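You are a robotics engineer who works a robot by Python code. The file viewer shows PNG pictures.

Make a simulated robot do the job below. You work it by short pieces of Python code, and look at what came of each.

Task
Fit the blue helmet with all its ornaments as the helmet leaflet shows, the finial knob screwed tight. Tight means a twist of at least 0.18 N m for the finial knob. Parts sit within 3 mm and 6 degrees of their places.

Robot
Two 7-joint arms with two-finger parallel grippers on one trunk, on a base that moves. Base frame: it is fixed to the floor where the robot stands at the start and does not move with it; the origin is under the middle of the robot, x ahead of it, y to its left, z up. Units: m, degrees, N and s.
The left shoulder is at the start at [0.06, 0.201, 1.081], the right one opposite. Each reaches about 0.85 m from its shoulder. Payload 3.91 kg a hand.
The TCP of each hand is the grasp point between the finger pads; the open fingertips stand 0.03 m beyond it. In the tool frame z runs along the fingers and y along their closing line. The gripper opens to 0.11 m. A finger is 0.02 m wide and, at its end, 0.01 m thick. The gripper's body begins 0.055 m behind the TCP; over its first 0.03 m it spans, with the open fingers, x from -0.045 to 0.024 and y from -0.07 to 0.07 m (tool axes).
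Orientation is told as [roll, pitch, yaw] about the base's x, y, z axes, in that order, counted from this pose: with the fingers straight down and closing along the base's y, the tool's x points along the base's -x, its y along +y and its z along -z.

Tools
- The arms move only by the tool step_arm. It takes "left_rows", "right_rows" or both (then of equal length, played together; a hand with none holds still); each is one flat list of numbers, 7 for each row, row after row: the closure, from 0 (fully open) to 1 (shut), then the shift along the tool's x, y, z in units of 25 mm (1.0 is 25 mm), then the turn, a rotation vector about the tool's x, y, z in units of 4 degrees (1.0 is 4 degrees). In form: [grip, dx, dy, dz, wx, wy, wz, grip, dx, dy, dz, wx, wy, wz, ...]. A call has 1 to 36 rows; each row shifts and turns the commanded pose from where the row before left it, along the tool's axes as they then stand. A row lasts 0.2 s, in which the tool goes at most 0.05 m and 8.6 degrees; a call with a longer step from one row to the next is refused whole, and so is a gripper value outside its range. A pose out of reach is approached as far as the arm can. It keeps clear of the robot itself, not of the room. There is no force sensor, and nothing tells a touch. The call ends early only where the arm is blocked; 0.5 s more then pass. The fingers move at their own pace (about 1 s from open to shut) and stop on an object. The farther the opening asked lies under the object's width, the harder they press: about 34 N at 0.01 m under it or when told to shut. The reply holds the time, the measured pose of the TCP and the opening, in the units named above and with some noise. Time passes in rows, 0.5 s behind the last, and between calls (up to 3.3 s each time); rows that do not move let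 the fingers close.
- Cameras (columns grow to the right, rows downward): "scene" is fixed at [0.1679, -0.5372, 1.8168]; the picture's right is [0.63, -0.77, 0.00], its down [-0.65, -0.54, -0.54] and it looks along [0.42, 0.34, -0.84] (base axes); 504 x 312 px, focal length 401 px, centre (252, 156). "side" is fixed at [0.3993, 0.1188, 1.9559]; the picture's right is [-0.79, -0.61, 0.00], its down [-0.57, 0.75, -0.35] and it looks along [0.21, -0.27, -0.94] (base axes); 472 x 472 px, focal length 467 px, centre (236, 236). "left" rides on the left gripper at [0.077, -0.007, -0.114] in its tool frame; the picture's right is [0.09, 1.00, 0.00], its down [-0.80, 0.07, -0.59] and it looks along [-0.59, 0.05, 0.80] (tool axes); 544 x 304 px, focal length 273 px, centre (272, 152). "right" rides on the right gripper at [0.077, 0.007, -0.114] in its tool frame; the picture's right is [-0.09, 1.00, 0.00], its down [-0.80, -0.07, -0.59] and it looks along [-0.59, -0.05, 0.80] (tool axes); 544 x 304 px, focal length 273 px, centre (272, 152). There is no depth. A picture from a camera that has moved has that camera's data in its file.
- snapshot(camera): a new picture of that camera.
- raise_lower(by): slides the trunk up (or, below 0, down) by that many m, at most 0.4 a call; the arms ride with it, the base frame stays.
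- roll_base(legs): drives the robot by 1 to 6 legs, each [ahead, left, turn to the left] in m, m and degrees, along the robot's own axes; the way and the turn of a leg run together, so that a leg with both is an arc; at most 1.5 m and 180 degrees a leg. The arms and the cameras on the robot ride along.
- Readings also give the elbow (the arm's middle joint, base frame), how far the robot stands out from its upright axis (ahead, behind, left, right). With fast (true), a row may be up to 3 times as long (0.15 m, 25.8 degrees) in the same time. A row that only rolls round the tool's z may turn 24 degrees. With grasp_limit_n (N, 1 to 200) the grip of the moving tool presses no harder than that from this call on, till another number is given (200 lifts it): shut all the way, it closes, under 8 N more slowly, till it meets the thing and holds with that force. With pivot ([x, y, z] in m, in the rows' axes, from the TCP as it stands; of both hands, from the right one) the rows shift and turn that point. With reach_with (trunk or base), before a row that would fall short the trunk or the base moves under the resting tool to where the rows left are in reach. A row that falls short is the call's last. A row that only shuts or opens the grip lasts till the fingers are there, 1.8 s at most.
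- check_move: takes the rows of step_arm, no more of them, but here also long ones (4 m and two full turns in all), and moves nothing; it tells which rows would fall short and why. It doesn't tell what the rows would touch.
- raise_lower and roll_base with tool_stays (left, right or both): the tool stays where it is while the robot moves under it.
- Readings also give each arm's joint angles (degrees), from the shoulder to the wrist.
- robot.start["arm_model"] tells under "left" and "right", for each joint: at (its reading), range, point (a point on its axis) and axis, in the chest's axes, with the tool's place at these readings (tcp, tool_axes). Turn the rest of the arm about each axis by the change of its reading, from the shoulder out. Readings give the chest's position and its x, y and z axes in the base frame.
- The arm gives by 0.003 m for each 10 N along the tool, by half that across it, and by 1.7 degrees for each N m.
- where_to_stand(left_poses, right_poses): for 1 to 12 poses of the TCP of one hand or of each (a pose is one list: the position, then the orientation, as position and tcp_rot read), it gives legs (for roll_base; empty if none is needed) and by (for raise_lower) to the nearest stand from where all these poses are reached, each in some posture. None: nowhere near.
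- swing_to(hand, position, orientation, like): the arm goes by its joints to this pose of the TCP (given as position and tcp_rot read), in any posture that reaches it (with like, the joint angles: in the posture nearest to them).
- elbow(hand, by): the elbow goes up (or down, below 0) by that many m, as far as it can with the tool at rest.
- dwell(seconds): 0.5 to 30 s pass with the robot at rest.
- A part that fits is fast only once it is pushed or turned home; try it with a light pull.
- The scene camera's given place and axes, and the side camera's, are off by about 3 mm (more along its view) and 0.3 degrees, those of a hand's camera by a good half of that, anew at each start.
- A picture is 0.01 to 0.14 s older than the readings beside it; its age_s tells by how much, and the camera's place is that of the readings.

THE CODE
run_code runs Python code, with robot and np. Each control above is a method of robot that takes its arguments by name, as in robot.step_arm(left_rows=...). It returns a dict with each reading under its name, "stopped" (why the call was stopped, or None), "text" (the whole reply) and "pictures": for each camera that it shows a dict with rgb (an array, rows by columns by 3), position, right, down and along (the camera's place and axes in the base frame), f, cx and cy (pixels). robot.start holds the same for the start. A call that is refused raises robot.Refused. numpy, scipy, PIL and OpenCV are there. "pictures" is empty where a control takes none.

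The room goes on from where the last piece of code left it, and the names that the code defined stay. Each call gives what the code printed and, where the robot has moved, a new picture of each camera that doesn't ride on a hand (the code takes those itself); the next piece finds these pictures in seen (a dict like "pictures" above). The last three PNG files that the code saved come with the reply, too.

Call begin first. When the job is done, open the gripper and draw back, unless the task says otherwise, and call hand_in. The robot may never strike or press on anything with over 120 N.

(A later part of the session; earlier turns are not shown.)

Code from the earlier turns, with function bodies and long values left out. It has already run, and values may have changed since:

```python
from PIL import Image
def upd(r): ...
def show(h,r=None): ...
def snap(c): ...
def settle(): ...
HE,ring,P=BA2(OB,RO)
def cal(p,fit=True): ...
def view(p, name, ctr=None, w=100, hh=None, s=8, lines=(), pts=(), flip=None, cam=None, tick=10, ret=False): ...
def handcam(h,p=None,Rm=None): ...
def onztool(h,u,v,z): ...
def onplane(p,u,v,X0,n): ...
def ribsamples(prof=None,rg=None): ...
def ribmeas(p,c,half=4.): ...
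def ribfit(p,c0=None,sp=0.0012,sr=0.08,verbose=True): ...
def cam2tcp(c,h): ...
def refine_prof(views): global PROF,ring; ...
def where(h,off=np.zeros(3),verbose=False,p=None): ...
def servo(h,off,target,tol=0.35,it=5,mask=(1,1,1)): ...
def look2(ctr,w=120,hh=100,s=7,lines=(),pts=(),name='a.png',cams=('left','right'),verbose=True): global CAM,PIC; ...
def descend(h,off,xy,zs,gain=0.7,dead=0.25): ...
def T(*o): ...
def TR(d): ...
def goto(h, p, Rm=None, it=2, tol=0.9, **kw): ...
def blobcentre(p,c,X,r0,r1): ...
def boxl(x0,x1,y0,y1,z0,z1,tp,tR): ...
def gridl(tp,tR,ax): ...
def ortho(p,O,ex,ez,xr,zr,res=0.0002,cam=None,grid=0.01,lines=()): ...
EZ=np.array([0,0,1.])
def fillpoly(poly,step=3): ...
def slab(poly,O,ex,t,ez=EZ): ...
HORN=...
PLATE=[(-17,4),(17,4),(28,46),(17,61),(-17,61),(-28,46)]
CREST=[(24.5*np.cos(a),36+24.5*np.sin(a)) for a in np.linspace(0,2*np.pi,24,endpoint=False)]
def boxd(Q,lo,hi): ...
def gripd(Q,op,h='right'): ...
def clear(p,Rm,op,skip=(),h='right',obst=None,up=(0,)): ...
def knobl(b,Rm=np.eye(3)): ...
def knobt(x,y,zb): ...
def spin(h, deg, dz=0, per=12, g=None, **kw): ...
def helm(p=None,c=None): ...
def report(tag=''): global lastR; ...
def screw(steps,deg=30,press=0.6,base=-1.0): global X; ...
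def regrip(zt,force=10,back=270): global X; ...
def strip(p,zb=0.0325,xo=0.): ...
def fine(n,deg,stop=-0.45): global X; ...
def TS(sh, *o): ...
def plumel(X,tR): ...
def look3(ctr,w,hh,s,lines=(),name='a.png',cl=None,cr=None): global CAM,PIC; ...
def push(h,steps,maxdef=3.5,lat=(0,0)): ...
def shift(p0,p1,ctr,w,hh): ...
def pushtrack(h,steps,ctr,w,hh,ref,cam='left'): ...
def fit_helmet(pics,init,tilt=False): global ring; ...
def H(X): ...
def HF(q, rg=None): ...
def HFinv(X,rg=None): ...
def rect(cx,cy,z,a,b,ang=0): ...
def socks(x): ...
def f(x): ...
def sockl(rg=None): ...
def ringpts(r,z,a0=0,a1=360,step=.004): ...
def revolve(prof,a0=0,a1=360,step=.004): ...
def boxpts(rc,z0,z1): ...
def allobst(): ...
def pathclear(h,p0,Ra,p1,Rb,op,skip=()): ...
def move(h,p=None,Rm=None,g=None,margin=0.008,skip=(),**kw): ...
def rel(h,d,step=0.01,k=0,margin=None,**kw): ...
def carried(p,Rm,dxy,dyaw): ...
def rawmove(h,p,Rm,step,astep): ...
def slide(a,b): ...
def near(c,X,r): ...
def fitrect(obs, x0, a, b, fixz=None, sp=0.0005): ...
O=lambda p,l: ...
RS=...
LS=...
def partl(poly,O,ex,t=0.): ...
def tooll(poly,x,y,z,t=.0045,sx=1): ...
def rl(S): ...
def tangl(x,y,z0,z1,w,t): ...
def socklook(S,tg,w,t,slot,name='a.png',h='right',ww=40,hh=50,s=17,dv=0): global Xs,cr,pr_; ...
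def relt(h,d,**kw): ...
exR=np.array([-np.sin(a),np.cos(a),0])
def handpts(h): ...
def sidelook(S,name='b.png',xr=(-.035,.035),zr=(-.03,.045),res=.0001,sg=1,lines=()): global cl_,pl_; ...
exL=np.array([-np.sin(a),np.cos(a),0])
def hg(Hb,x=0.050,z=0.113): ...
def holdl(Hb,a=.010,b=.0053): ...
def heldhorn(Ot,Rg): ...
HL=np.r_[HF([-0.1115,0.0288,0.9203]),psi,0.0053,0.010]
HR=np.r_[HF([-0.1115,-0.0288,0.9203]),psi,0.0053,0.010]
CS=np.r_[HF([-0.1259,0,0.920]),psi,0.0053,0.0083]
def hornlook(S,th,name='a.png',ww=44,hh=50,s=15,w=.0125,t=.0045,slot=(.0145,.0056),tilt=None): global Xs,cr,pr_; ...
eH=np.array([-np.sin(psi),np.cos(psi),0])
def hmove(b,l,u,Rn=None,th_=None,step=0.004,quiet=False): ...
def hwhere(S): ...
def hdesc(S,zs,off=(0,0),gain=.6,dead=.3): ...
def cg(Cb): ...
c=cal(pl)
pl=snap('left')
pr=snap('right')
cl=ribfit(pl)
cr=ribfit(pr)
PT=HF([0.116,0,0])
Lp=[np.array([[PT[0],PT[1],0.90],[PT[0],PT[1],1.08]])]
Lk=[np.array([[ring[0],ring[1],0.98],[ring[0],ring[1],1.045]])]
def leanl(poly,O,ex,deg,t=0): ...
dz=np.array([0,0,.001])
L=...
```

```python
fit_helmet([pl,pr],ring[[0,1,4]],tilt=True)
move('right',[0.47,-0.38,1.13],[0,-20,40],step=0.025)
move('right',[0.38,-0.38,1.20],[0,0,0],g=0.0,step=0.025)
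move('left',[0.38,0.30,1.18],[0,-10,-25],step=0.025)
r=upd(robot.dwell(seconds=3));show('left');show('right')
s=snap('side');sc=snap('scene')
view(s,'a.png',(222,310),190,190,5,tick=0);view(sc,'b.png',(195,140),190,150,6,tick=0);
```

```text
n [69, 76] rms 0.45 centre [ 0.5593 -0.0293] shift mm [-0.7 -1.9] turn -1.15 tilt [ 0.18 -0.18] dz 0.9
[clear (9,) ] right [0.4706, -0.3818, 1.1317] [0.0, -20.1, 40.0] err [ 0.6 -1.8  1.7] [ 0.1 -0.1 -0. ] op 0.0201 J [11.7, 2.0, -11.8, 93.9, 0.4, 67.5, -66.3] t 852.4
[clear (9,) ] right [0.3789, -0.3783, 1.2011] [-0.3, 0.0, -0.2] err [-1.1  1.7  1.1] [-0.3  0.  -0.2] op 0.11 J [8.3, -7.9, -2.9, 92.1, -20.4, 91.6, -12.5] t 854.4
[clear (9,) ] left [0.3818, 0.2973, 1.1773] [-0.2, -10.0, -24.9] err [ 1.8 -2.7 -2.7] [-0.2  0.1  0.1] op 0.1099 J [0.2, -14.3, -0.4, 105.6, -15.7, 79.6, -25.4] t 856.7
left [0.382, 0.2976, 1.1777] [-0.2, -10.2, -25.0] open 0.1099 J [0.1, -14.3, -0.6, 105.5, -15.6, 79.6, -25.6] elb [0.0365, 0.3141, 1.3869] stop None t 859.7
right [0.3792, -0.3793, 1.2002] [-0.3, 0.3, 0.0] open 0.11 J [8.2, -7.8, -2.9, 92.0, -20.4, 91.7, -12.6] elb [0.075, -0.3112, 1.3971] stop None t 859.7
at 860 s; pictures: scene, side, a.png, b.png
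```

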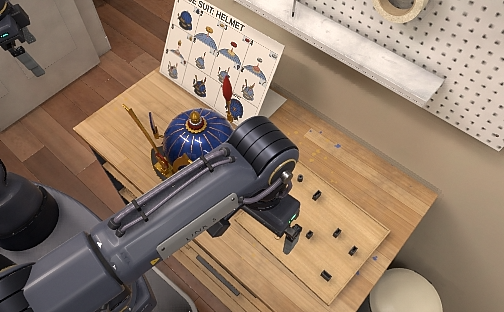

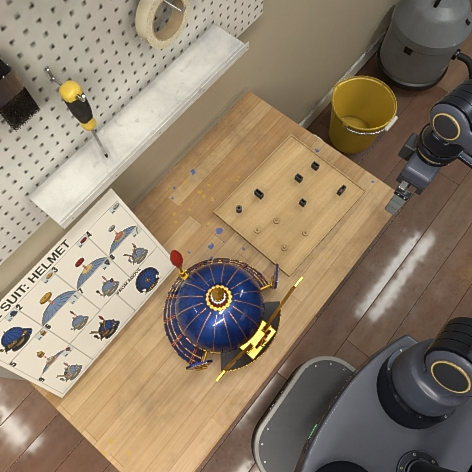

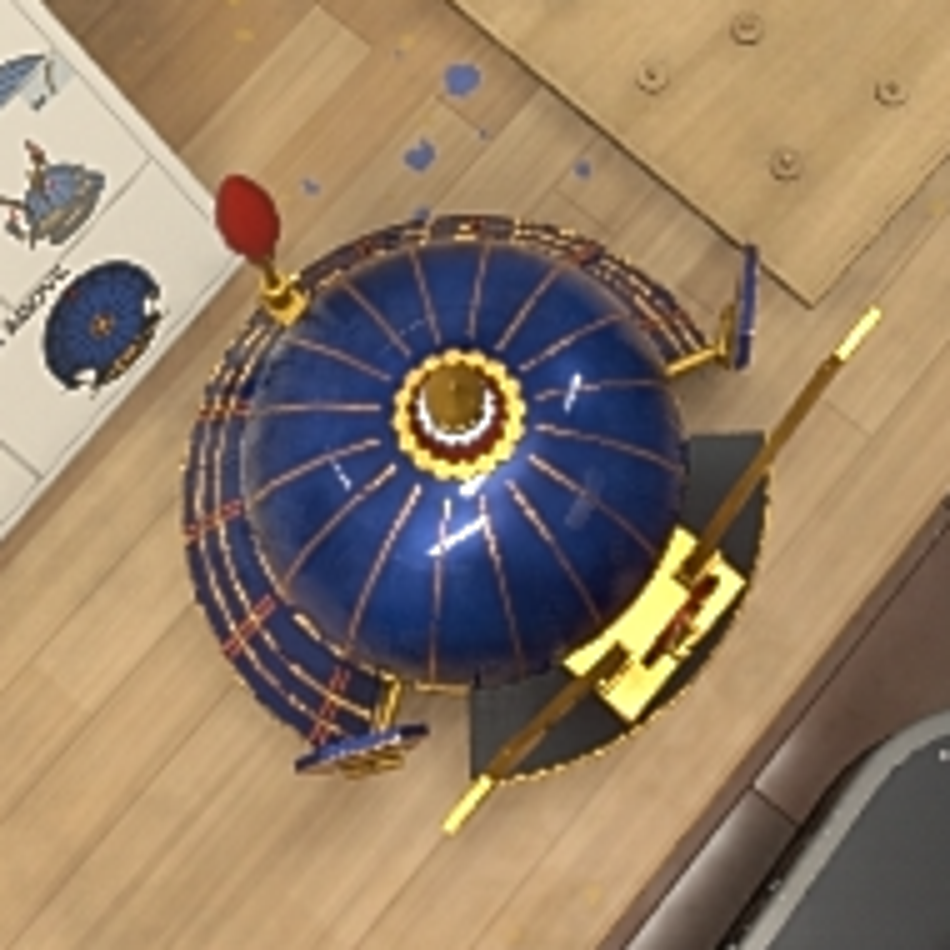

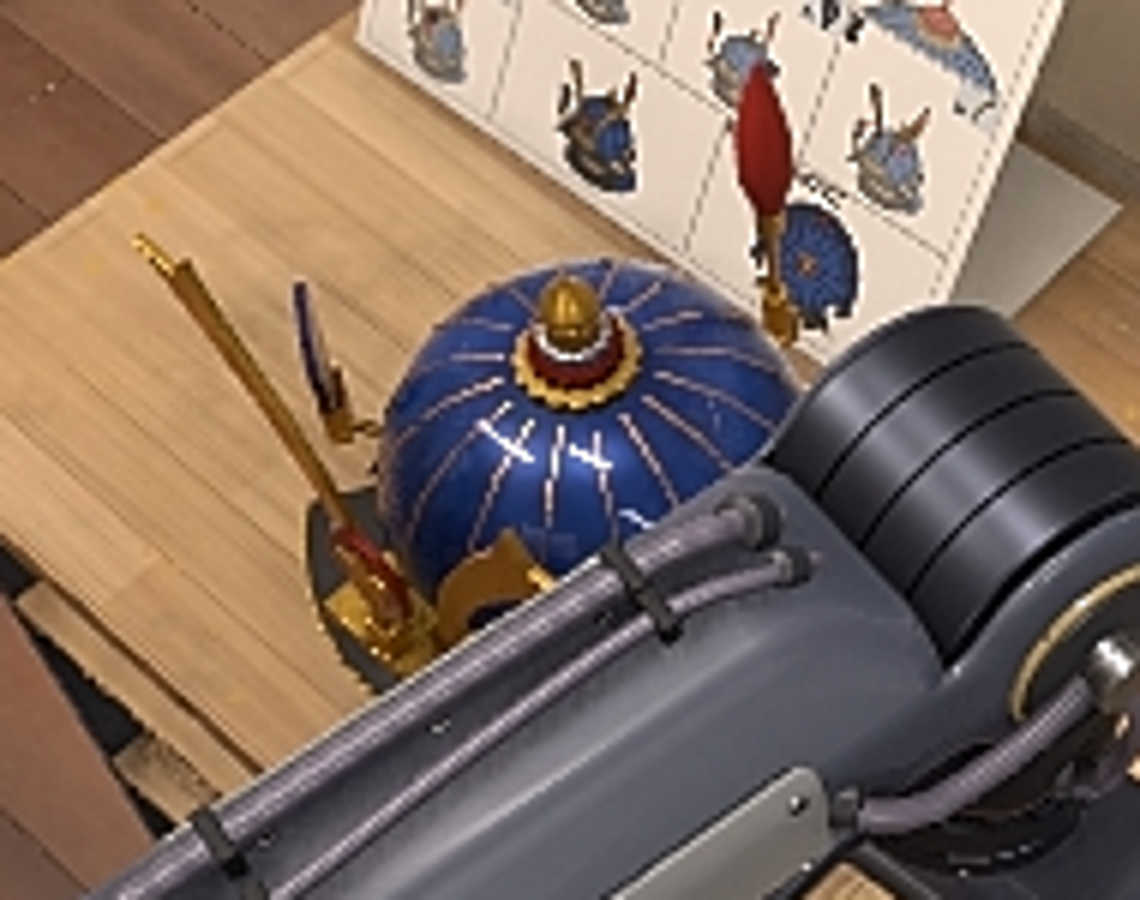

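Request:
hand_in()

```text
Handed in.
```

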